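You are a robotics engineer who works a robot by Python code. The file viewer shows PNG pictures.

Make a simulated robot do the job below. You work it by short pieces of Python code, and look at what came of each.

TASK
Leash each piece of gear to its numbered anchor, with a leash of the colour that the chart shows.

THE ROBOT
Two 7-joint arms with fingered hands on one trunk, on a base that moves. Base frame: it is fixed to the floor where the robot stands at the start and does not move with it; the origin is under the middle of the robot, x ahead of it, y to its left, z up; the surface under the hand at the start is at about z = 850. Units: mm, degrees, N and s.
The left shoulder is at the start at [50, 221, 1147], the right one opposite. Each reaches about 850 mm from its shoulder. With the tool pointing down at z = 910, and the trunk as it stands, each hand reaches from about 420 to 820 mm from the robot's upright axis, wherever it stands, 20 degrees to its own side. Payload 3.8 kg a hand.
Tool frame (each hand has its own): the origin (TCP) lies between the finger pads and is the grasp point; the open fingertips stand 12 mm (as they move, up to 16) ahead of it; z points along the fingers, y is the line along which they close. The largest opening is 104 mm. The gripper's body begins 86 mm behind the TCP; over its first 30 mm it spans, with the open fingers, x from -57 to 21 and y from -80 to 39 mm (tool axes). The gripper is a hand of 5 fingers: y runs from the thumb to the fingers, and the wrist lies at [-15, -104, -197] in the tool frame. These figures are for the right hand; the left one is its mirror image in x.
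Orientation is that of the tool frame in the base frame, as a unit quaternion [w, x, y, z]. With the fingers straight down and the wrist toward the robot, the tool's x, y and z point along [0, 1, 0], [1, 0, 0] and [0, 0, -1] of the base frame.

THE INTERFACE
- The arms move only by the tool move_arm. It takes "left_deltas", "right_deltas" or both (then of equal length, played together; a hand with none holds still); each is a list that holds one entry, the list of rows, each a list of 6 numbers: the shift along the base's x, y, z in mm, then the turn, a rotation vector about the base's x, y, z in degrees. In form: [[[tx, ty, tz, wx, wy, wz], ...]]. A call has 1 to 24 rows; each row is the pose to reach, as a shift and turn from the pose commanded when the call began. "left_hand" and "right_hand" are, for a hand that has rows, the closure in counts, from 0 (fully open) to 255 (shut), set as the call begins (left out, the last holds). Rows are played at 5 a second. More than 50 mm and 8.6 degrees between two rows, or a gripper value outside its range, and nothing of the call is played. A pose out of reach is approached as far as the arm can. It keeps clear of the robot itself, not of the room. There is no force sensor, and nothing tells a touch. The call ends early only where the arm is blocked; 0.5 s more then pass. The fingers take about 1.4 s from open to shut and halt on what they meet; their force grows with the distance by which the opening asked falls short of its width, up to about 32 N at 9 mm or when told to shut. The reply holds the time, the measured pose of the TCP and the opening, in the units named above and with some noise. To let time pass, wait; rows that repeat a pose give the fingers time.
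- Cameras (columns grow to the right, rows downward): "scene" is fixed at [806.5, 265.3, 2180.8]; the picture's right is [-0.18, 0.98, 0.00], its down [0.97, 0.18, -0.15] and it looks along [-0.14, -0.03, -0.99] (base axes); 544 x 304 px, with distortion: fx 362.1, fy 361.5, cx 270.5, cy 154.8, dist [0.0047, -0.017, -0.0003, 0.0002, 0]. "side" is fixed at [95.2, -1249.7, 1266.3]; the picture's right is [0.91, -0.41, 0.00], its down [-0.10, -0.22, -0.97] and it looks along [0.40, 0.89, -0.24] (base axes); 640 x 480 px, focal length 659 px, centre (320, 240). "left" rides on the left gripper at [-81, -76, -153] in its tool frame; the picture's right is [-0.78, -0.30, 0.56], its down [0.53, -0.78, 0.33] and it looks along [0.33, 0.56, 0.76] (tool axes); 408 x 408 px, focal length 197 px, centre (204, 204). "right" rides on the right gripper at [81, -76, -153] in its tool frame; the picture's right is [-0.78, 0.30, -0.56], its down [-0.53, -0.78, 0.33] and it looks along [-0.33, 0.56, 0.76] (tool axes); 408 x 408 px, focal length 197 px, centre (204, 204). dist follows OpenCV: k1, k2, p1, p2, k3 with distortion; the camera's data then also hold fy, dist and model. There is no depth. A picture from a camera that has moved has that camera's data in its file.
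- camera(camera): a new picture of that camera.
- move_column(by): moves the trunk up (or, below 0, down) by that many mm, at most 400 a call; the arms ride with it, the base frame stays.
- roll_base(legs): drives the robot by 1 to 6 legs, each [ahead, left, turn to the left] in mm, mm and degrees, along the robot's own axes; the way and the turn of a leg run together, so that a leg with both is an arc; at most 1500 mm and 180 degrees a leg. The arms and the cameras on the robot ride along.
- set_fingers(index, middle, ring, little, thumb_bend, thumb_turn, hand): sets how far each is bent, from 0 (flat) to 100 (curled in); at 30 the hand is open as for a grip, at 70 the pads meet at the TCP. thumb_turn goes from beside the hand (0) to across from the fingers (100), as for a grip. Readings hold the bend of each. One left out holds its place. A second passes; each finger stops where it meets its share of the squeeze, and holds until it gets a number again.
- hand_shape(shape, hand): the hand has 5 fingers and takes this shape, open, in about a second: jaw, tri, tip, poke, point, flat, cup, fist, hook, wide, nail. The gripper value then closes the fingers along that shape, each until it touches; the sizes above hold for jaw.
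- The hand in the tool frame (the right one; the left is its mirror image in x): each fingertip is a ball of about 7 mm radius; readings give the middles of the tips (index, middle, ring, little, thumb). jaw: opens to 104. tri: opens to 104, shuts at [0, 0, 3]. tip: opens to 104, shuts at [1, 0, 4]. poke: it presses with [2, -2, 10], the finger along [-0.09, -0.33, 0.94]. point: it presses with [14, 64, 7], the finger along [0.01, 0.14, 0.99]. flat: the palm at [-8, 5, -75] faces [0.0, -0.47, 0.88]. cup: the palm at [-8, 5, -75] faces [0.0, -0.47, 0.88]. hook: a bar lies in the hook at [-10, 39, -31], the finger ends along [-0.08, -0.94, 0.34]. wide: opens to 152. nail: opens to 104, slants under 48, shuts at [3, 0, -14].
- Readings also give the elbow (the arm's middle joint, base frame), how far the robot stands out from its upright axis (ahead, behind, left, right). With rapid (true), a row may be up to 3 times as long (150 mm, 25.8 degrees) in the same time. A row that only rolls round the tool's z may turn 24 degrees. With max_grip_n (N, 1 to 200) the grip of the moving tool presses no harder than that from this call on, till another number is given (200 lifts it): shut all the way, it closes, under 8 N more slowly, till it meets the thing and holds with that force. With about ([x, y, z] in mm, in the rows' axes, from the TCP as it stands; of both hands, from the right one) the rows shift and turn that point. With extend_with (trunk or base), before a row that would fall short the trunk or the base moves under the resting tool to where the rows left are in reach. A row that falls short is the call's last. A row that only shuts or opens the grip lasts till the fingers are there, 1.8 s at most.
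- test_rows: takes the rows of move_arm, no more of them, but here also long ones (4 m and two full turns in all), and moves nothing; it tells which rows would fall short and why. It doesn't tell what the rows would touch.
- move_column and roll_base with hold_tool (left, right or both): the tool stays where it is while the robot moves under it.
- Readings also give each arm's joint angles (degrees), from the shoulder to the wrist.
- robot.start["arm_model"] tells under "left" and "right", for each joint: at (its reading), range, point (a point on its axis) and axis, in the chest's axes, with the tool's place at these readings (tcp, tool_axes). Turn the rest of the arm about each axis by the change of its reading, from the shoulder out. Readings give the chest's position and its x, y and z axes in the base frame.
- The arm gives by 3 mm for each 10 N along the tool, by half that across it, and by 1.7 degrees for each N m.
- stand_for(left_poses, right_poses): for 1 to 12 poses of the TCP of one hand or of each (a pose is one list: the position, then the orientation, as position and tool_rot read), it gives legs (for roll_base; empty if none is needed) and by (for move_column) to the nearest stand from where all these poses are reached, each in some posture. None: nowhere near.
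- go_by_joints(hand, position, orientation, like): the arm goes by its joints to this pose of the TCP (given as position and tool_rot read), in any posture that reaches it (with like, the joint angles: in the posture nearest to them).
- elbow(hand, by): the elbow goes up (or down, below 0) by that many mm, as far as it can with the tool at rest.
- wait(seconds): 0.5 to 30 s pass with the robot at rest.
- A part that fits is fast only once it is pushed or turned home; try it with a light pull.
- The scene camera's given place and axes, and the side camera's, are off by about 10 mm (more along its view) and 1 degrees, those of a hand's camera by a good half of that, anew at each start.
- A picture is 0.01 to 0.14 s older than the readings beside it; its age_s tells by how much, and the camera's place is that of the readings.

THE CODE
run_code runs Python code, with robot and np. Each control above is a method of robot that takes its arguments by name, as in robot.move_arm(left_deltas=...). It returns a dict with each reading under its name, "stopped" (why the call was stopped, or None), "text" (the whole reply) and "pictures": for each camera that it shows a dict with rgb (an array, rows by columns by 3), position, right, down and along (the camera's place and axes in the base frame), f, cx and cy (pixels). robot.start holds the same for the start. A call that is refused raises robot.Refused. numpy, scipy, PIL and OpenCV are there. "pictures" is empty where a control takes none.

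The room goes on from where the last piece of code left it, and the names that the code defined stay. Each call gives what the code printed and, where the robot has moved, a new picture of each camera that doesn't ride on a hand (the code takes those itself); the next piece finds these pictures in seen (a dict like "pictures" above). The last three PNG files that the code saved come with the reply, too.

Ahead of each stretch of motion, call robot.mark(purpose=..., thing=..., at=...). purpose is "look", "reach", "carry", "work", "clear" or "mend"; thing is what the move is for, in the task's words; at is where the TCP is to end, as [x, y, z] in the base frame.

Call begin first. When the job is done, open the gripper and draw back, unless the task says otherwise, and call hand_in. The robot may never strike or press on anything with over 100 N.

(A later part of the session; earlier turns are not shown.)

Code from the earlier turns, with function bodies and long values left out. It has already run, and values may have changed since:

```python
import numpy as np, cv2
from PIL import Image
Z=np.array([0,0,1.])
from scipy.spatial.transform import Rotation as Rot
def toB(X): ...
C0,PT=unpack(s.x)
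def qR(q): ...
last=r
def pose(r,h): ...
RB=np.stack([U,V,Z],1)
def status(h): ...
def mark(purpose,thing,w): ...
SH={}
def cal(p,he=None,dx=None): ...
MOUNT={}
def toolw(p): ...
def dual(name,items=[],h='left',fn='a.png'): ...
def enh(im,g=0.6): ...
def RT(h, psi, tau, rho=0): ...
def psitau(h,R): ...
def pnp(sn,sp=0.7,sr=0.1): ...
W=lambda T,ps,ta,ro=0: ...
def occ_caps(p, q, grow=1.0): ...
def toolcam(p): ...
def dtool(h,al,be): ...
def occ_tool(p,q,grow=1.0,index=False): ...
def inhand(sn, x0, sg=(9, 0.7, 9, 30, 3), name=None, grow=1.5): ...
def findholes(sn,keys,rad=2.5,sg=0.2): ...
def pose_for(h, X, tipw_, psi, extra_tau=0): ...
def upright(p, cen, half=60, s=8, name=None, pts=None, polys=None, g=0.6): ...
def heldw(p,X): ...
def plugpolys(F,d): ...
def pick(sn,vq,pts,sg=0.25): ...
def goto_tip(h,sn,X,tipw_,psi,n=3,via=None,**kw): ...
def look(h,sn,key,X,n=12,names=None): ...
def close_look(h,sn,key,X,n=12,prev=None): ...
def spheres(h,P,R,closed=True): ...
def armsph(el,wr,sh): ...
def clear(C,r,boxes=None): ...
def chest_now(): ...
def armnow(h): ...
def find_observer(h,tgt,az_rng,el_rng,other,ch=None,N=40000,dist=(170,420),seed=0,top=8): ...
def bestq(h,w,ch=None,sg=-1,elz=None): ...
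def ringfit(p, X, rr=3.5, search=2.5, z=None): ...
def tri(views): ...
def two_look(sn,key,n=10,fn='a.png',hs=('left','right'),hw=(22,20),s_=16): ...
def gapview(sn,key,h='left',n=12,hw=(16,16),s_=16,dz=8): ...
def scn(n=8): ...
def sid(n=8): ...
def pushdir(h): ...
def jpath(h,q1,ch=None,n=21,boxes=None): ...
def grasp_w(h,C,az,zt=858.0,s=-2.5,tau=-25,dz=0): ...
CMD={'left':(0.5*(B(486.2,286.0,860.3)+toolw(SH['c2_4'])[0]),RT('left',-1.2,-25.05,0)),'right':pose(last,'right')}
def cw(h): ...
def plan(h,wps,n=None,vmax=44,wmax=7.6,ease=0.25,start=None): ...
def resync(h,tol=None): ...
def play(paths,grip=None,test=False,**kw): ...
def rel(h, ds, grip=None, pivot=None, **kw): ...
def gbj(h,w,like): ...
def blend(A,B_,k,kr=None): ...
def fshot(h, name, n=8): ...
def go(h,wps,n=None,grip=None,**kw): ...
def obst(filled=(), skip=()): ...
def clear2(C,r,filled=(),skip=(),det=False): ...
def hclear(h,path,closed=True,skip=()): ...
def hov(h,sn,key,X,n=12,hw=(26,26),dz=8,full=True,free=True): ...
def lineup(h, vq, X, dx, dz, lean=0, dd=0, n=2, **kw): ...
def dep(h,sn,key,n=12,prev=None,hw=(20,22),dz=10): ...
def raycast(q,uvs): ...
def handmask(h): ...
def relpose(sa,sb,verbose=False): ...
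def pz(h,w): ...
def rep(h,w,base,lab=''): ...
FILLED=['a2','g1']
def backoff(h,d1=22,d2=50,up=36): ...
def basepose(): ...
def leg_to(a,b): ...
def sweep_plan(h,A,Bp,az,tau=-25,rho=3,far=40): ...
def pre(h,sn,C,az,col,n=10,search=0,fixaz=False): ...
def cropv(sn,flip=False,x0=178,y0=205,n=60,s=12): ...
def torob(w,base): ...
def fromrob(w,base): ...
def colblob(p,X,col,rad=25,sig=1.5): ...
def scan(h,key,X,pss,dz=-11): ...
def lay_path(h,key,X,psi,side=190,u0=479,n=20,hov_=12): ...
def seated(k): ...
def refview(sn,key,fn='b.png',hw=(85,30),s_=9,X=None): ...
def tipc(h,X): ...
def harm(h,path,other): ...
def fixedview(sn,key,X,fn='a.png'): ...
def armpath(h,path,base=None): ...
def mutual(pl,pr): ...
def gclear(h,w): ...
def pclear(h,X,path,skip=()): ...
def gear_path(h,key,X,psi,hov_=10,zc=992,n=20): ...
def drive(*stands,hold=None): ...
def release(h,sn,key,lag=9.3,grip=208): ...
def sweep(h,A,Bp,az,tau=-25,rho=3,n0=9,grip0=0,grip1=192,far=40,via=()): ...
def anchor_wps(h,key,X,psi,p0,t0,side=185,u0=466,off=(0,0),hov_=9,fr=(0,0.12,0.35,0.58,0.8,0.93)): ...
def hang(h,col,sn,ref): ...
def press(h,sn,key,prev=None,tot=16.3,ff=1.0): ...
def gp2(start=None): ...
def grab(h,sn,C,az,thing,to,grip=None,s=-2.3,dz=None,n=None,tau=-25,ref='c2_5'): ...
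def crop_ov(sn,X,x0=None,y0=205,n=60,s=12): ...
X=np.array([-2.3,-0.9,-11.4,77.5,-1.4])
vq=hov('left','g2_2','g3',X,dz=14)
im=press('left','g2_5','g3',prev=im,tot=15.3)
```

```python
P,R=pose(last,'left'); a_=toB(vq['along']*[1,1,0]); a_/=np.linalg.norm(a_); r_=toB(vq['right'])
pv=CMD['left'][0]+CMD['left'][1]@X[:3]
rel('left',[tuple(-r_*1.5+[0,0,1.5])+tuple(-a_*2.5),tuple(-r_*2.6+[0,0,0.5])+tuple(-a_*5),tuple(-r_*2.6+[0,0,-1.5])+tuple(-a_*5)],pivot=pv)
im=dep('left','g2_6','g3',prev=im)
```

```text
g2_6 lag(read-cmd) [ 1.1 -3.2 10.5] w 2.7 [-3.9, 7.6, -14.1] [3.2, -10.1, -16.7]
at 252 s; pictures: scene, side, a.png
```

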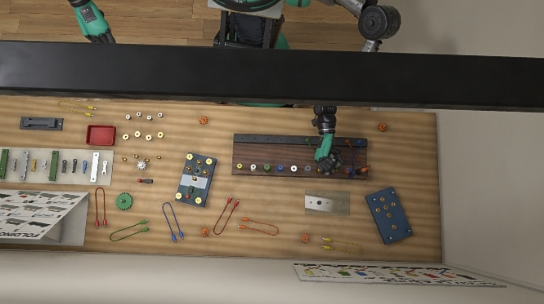

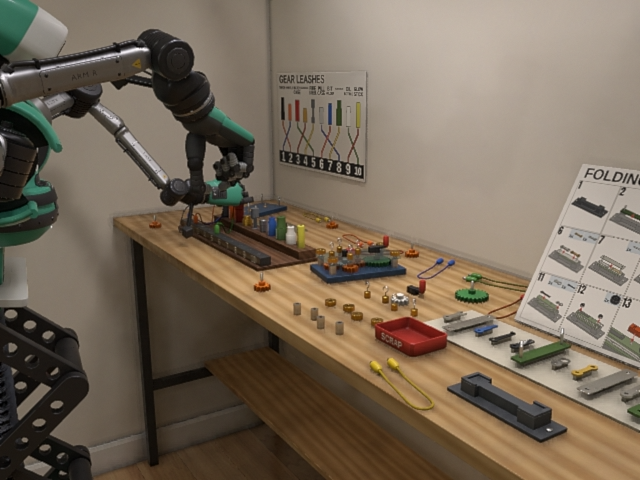

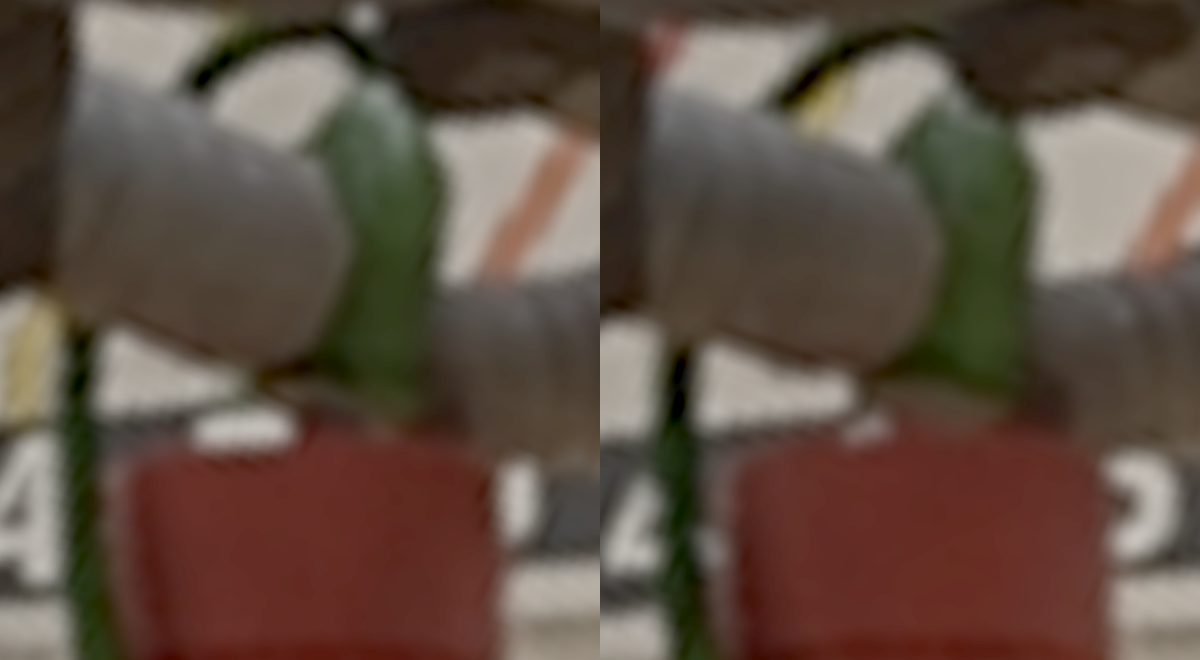

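```python
pv=CMD['left'][0]+CMD['left'][1]@X[:3]
rel('left',[tuple(r_*0.8+[0,0,5.5])+tuple(a_*1),tuple(r_*1.8+[0,0,10.8])+tuple(a_*2)],pivot=pv)
rel('left',[(0,0,0)],grip=215)
im=dep('left','g2_7','g3',prev=im); status('left')
```

```text
g2_7 lag(read-cmd) [-0.6  0.9 -0.3] w 18.1 [-3.3, 14.8, -14.3] [-2.0, -16.3, -14.5]
left t 254.3 pos [683.7 387.6 937.6] psi,tau,roll [-44.7  76.3  -4.2] w 18.1 tips [-3.3, 14.8, -14.3] [-2.0, -16.3, -14.5] el [ 288.  445. 1239.] q [-47. 129.  13. 105. -15. -57.  68.]
at 254 s; pictures: scene, side, a.png
```

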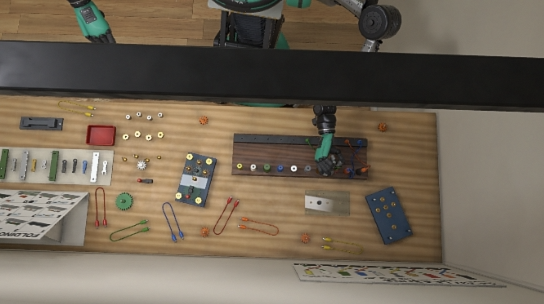

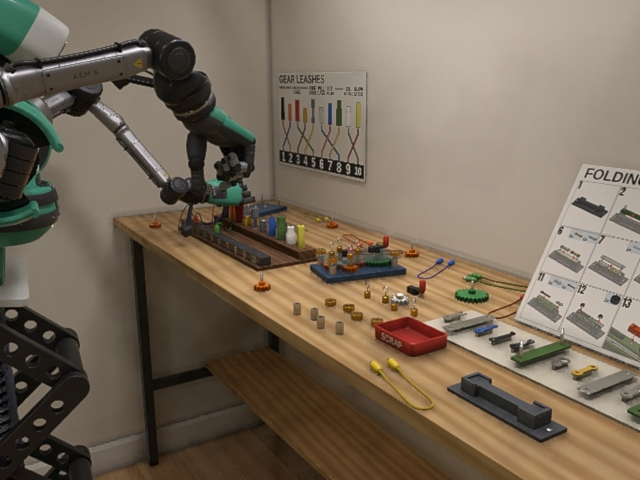

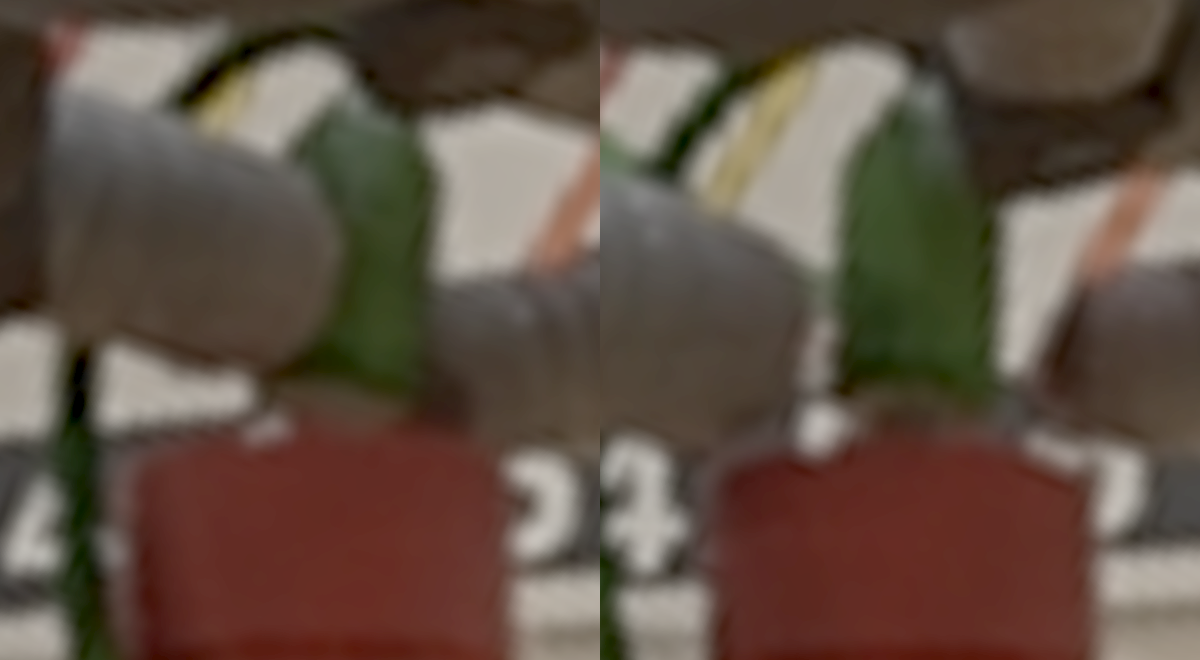

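```python
resync('left',0.1); P,R=CMD['left']; print('pinch point vs axis',toB(P+R@X[:3]-PT['g3']).round(1))
for sn in('g2_2','g2_3','g2_4','g2_5'):
    P_,R_=toolw(SH[sn]); print(sn,toB(P_+R_@X[:3]-PT['g3']).round(1))
```

```text
resync left [0.1 0.9 0. ] 0.3
pinch point vs axis [1.8 1.3 8.1]
g2_2 [-0.4  0.1 28.2]
g2_3 [ 0.9 -0.6 15.9]
g2_4 [ 1.5 -1.7 14.8]
g2_5 [ 2.2 -1.5  8.1]
at 254 s; pictures: none, as the robot has not moved
```

```python
mark('mend','green leash, press plug home in the match case',pose_for('left',X,PT['g3']-Z*8,-45))
zh=np.array([0.707,0.707,0])
rel('left',[tuple(-zh*0.4+[0,0,3]),tuple(-zh*0.8+[0,0,5.5])])
rel('left',[(0,0,0)],grip=255,max_grip_n=12)
im=dep('left','g2_8','g3',prev=im)
```

```text
g2_8 lag(read-cmd) [-0.4 -2.1 -0.7] w 6.4 [-3.7, 9.6, -14.1] [-2.2, -12.3, -16.2]
at 257 s; pictures: scene, side, a.png
```

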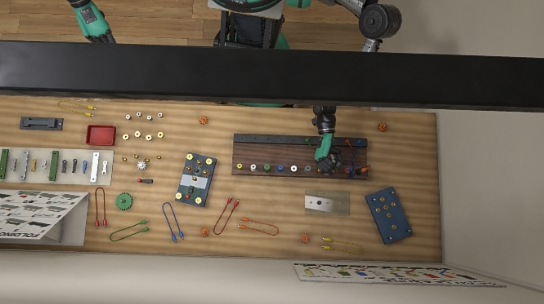

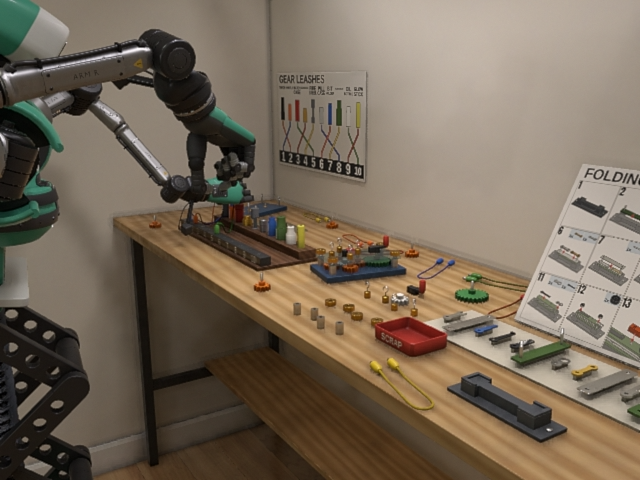

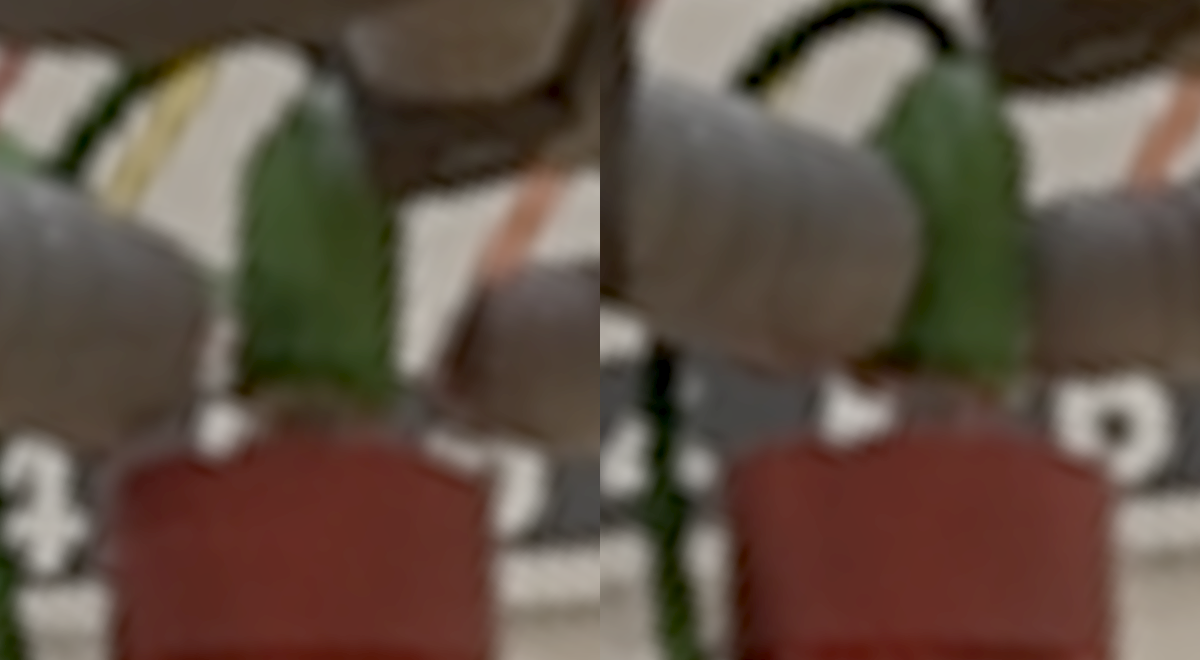

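```python
rel('left',[(0,0,-0.5),(0,0,-2.5),(0.1,0.2,-5),(0.2,0.4,-8),(0.3,0.5,-11.5)],grip=255,max_grip_n=200)
im=dep('left','g2_9','g3',prev=im)
```

```text
g2_9 lag(read-cmd) [ 0.8 -2.5  7.2] w 4.4 [-4.3, 8.5, -13.2] [1.9, -10.0, -16.3]
at 258 s; pictures: scene, side, a.png
```

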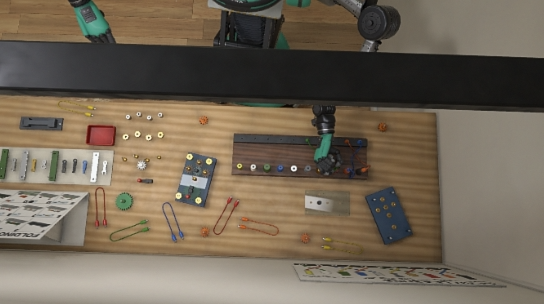

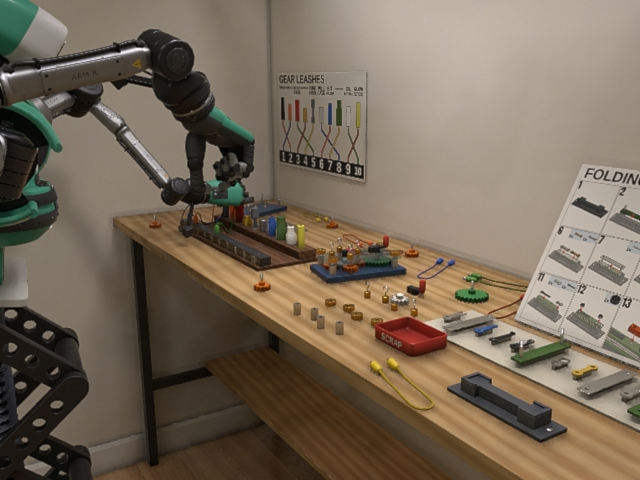

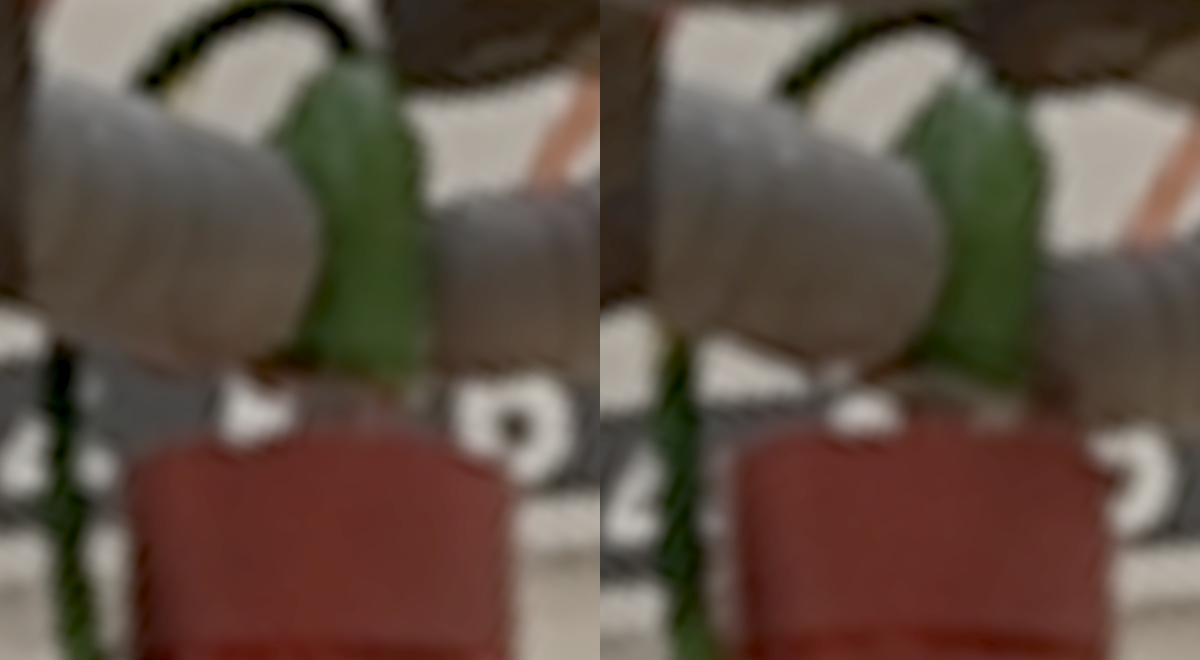

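```python
yh=np.array([0.707,-0.707,0]); pv=PT['g3']+Z*(-6)   # commanded pose lies 7 mm under the true one
def trial(ds,pv,h='left'):
    P,R=CMD[h]; out=[]
    for d_ in ds:
        dR=Rot.from_rotvec(np.radians(RB@np.array(d_[3:6],float))).as_matrix(); out.append((pv+dR@(P-pv)+RB@np.array(d_[:3],float),dR@R))
    return out
ds=[tuple(-zh*0.4+[0,0,1.5])+tuple(-zh*3.5+yh*-1),tuple(-zh*0.8+[0,0,1.5])+tuple(-zh*7+yh*-2),tuple(-zh*1+[0,0,0.5])+tuple(-zh*10+yh*-3)]
for P_,R_ in trial(ds,pv): print(toB(P_).round(1),np.round(psitau('left',R_),1),'cam',toB(P_+R_@MOUNT['left'][0]).round(),'pinch',toB(P_+R_@np.array([-2,-0.8,-13])-PT['g3']).round(1))
P_,R_=CMD['left']; print(np.round(cw('left'),1),toB(P_+R_@MOUNT['left'][0]).round(),toB(P_+R_@np.array([-2,-0.8,-13])-PT['g3']).round(1),toB(cal(SH['g2_9'])['position']))
upright(cal(SH['g2_9']),PT['g3']+Z*8,(22,20),24,'a.png',g=0.45);
```

```text
[682.9 387.7 932.9] [-44.6  75.3  -7.6] cam [515. 317. 884.] pinch [0.  0.3 4.2]
[682.4 387.8 932.7] [-44.4  74.2 -11.1] cam [516. 315. 882.] pinch [-0.5  0.5  4.2]
[682.1 388.  931.5] [-44.2  73.2 -14.1] cam [517. 312. 881.] pinch [-0.9  0.8  3.1]
[683.4 387.5 931.6 -44.7  76.3  -4.2] [514. 320. 884.] [0.6 0.1 2.8] [513.   317.2  890.08]
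at 258 s; pictures: a.png
```

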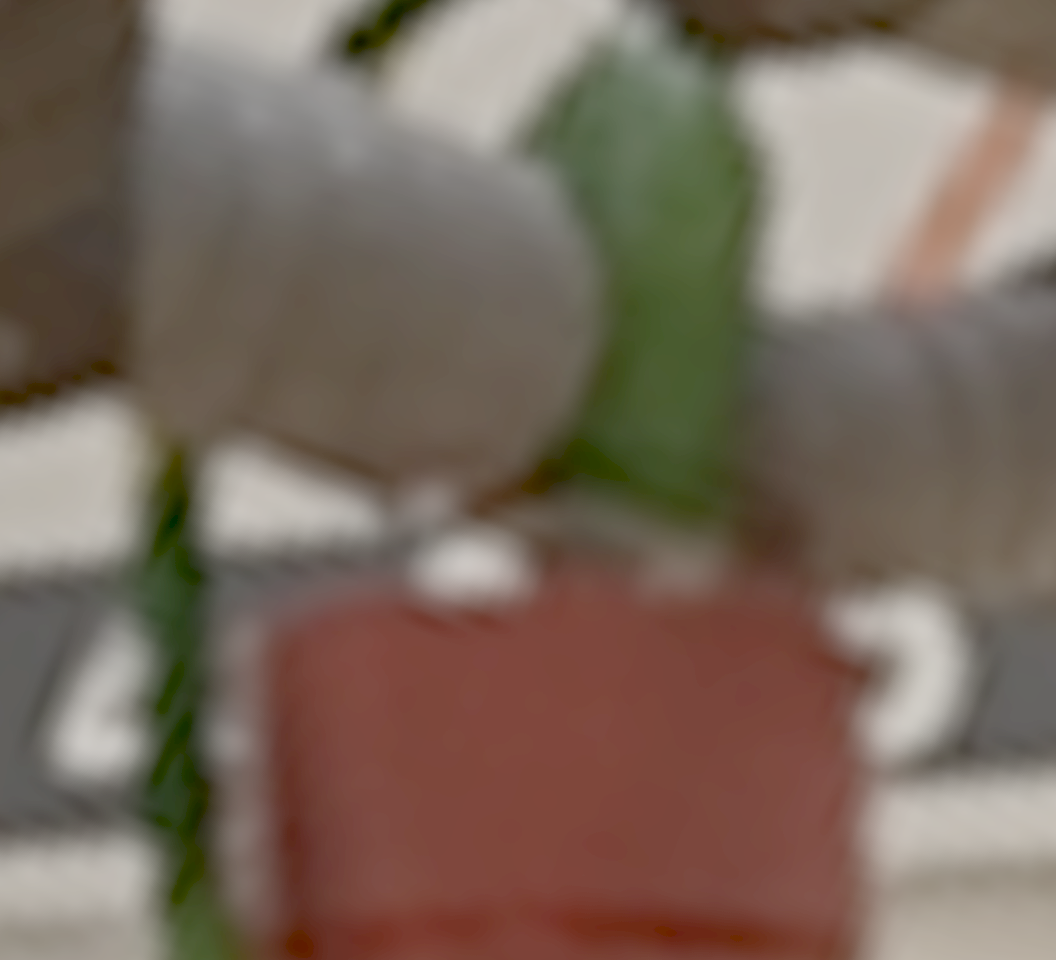

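```python
rel('left',ds,pivot=pv)
im=dep('left','g2_10','g3',prev=im)
upright(cal(SH['g2_10']),PT['g3']+Z*8,(22,20),24,'b.png',g=0.45); status('left')
```

```text
g2_10 lag(read-cmd) [ 0.5 -2.7  5.2] w 4.4 [-4.3, 8.5, -13.2] [2.2, -10.0, -16.8]
left t 259.2 pos [682.8 385.  937.4] psi,tau,roll [-44.1  73.2 -14.4] w 4.4 tips [-4.3, 8.5, -13.2] [2.2, -10.0, -16.8] el [ 283.  463. 1219.] q [-51. 125.  17. 104. -22. -59.  77.]
at 259 s; pictures: scene, side, a.png, b.png
```

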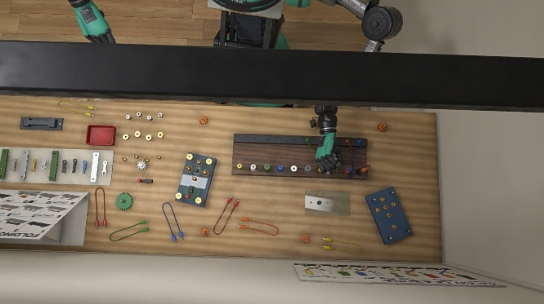

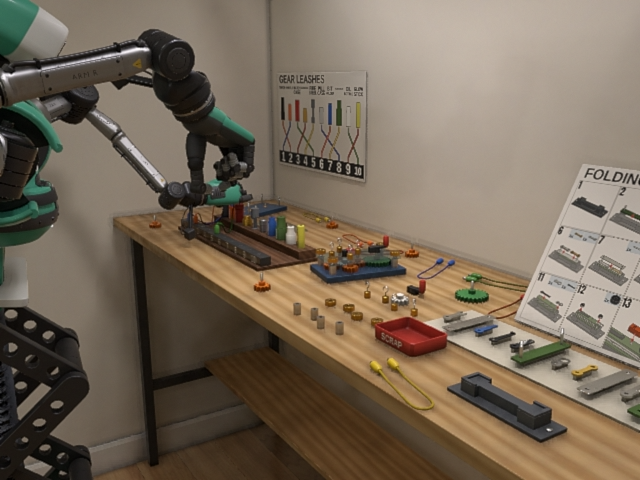

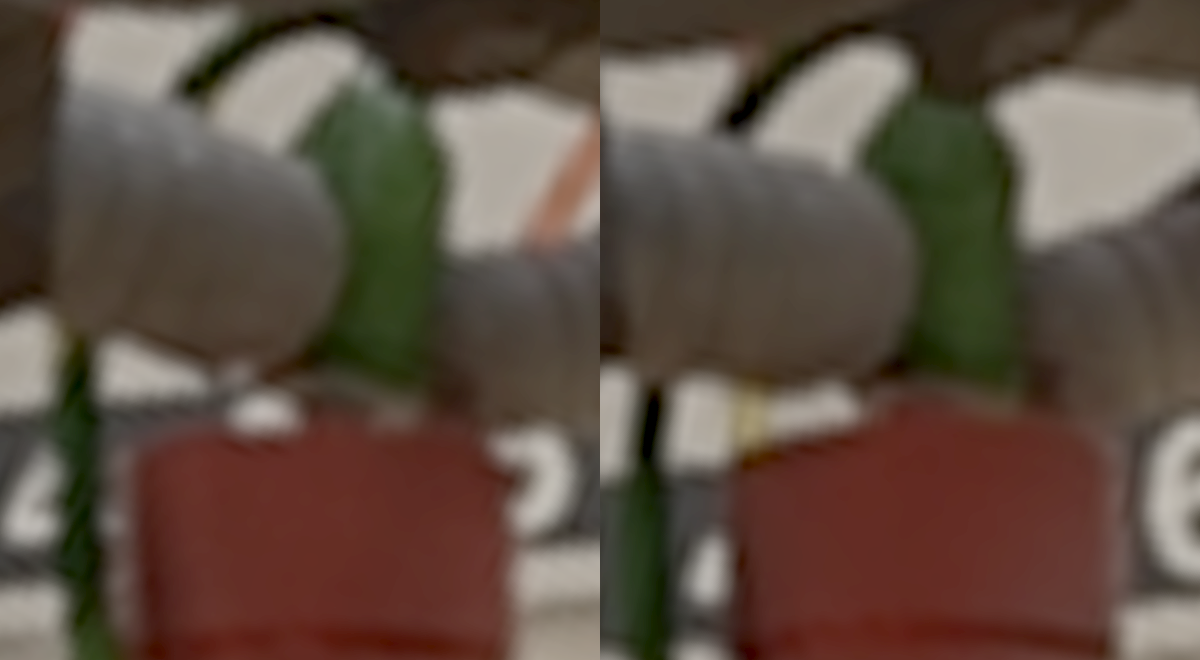

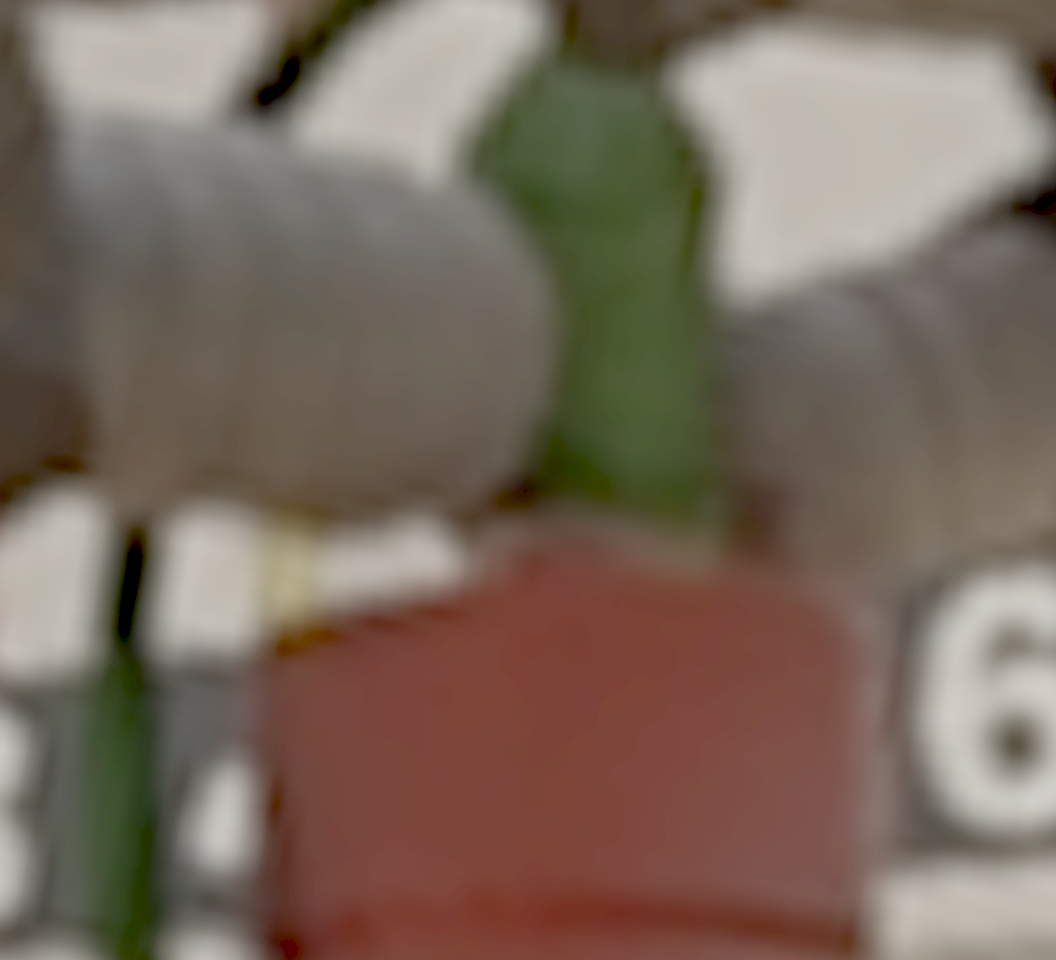

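```python
rel('left',[tuple(-yh*0.2+[0,0,-1.5])+tuple(-zh*1),tuple(-yh*0.4+[0,0,-3.2])+tuple(-zh*2),tuple(-yh*0.5+[0,0,-4.8])+tuple(-zh*2)],pivot=PT['g3']+Z*(-5))
im=dep('left','g2_11','g3',prev=im)
upright(cal(SH['g2_11']),PT['g3']+Z*8,(22,20),24,'b.png',g=0.45); status('left'); print(toB(cal(SH['g2_11'])['position']))
```

```text
g2_11 lag(read-cmd) [ 1.6 -2.   6.8] w 4.3 [-3.3, 9.2, -14.0] [1.7, -9.7, -15.8]
left t 260.0 pos [683.8 386.6 933.9] psi,tau,roll [-44.5  73.5 -16.5] w 4.3 tips [-3.3, 9.2, -14.0] [1.7, -9.7, -15.8] el [ 282.  462. 1210.] q [-53. 124.  18. 103. -24. -60.  79.]
[517.22 310.21 879.32]
at 260 s; pictures: scene, side, a.png, b.png
```

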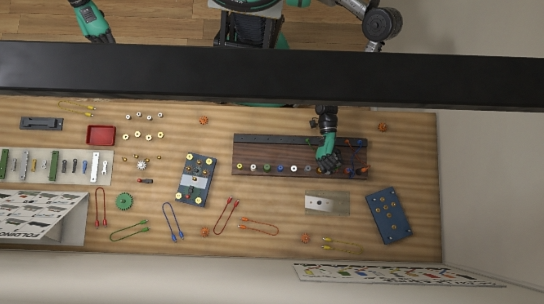

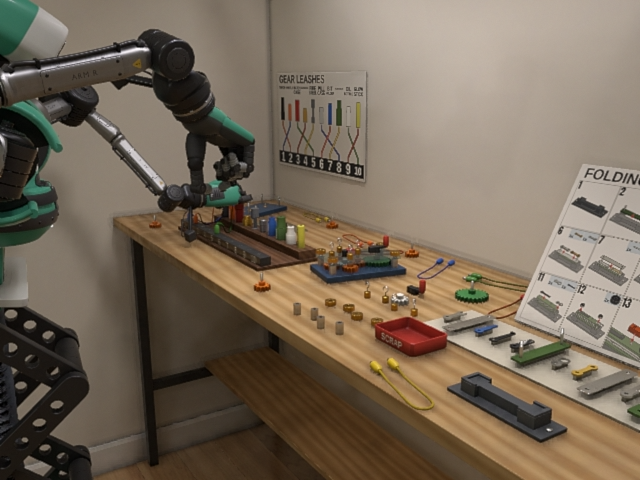

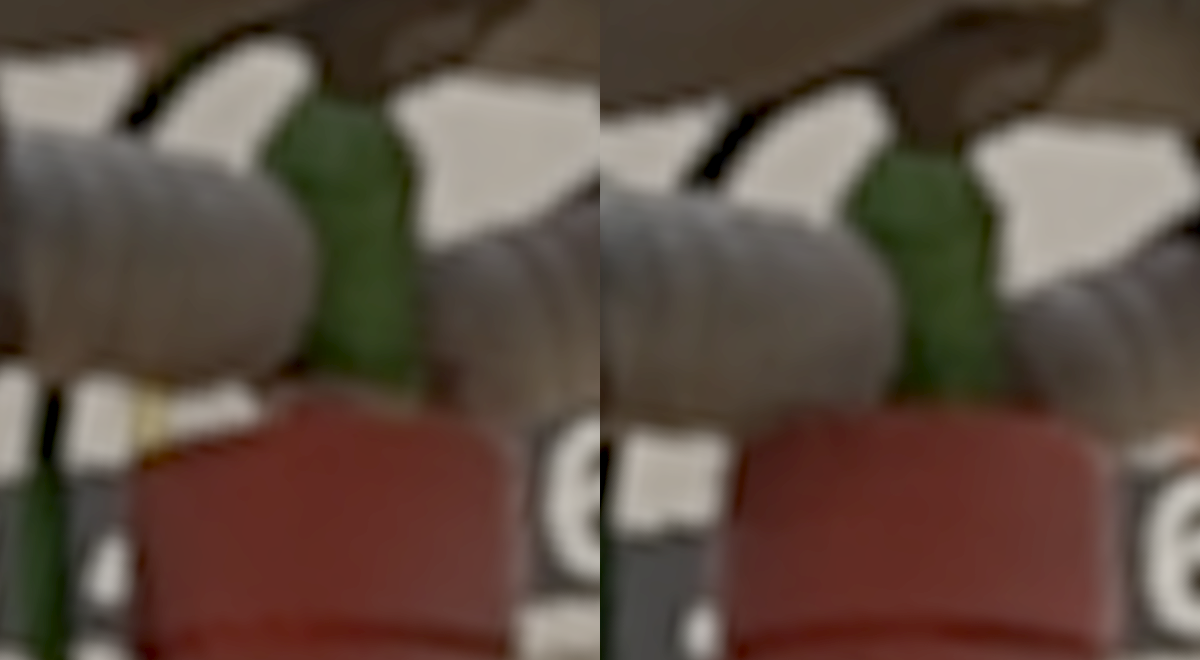

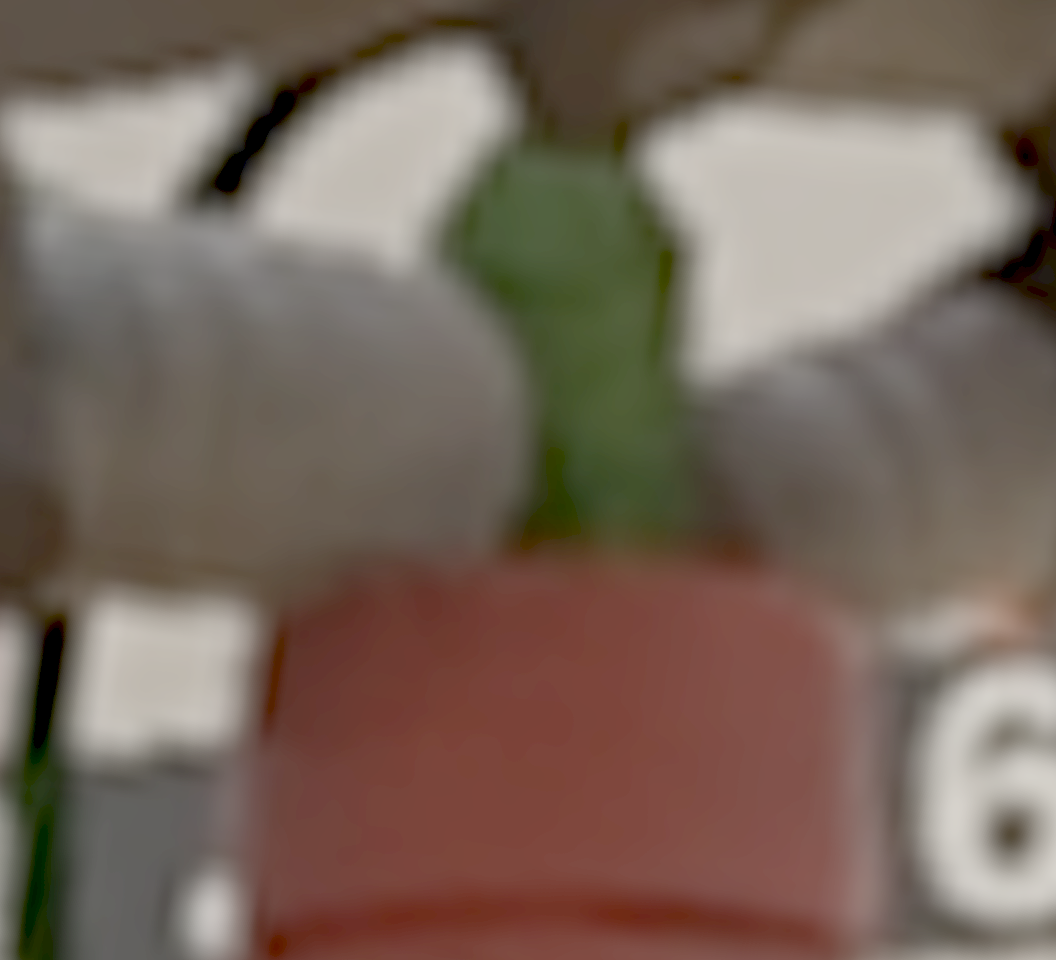

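```python
mark('clear','green leash, plug in the match case',(645,350,985))
rel('left',[(0.3,-0.6,4),(0.6,-1.2,7.3)]); rel('left',[(0,0,0)],grip=208)
im=dep('left','g2_12','g3',prev=im); resync('left',3); FILLED.append('g3'); status('left')
upright(cal(SH['g2_12']),PT['g3'],(130,90),4,'b.png',g=0.7);
```

```text
g2_12 lag(read-cmd) [-0.1 -2.4  4.1] w 21.4 [-1.6, 17.6, -12.5] [-1.0, -18.9, -15.4]
resync left [ 0.3 -3.   4.7] 0.4
left t 262.3 pos [682.4 384.4 938.6] psi,tau,roll [-44.6  73.4 -16.1] w 21.4 tips [-1.6, 17.6, -12.5] [-1.0, -18.9, -15.4] el [ 279.  464. 1216.] q [-51. 124.  18. 104. -24. -60.  78.]
at 262 s; pictures: scene, side, a.png, b.png
```

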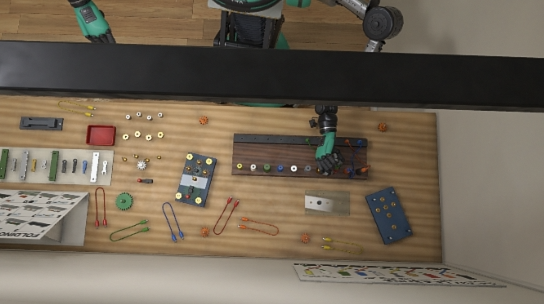

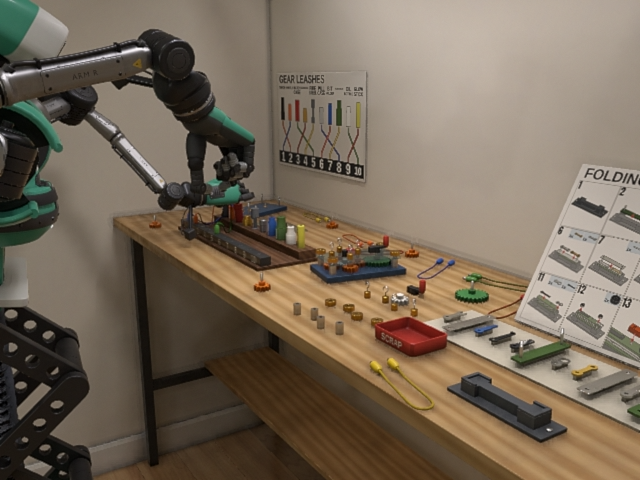

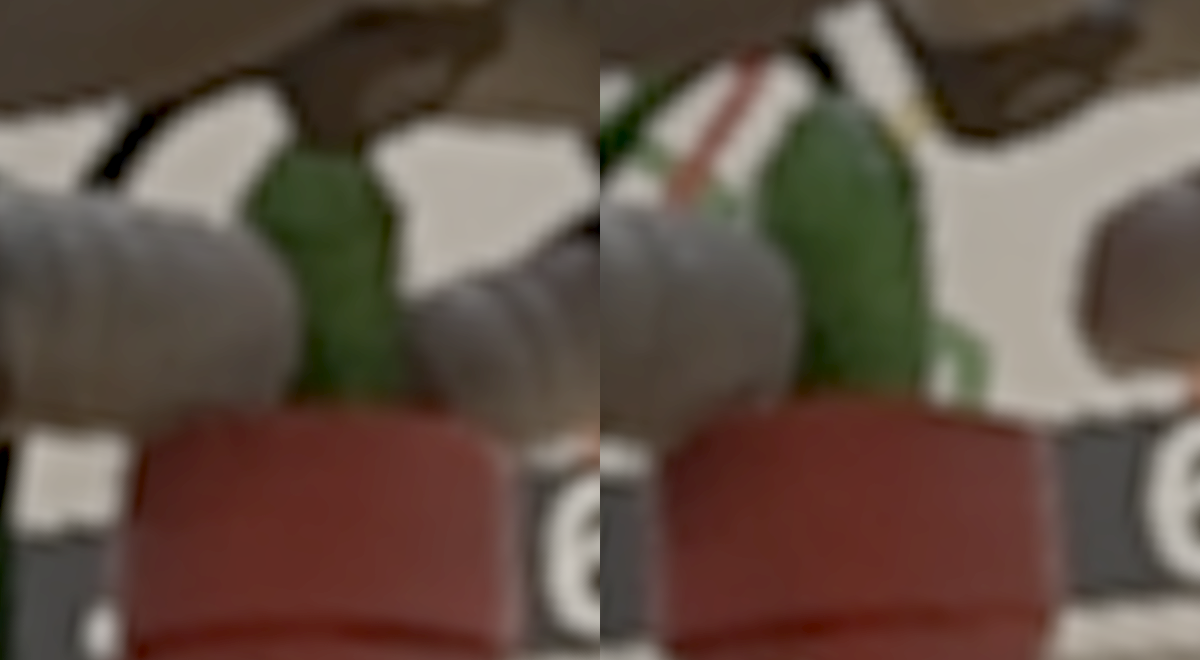

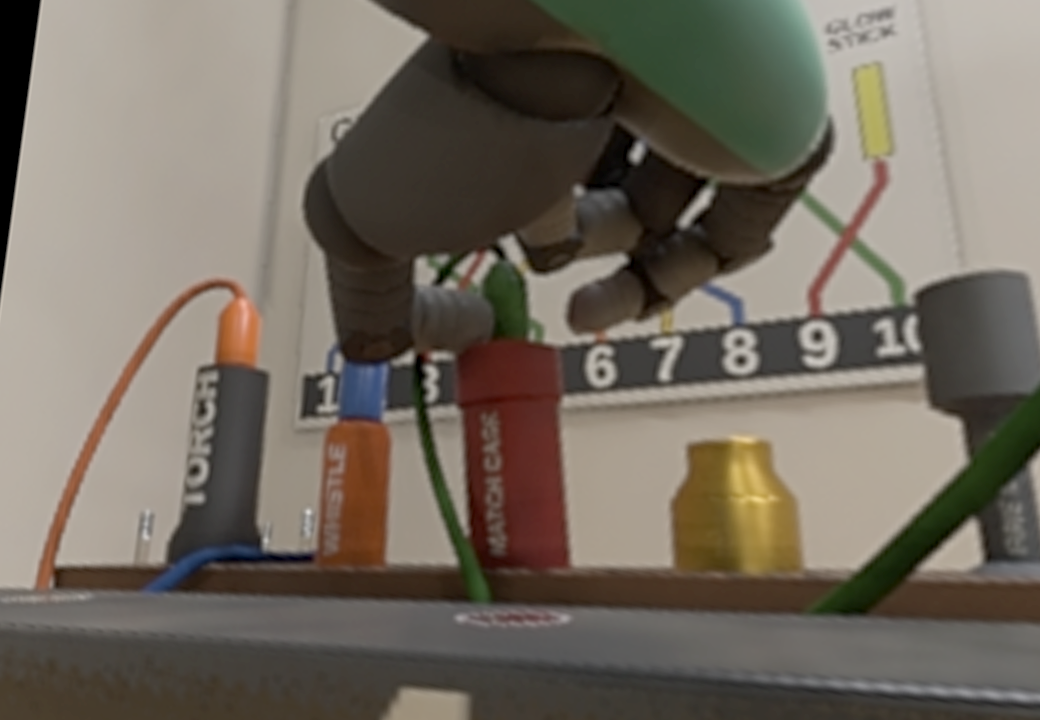

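```python
c0=cw('left'); print(np.round(c0,1))
wps=[(c0[0]-1,c0[1]-1,c0[2]+7,c0[3],c0[4],-12),(c0[0]-14,c0[1]-14,c0[2]+19,c0[3],c0[4]-2,-5),(c0[0]-38,c0[1]-36,c0[2]+50,c0[3],66,0)]
pl=plan('left',wps,n=7,ease=0.2); print(hclear('left',pl)); play({'left':pl}); status('left')
p=fshot('left','g2_13'); q=cal(p)
upright(q,PT['g3']+Z*-15,(140,90),4,'b.png',g=0.7); ims=[]
for k in('g1','g2','g3','g4','g5'):
    pol=[plugpolys(*seated(k))[0]] if k in FILLED else None
    im,_=upright(q,PT[k]-Z*12,(18,42),9,None,{k:PT[k]},pol,g=0.6); ims.append(im)
Image.fromarray(np.hstack(ims)).save('a.png')
```

```text
[682.4 384.4 938.6 -44.6  73.4 -16.1]
[-3. -2.  3. 13. 29. 46. 52.]
left t 264.2 pos [643.5 349.6 982.7] psi,tau,roll [-44.7  65.9  -0.1] w 20.1 tips [-2.4, 17.0, -13.2] [-1.9, -17.4, -15.7] el [ 250.  447. 1294.] q [-25. 131.   6. 119.   6. -48.  56.]
g2_13 read-cmd [-1.4  1.4 -6.4]
at 264 s; pictures: scene, side, b.png, a.png
```

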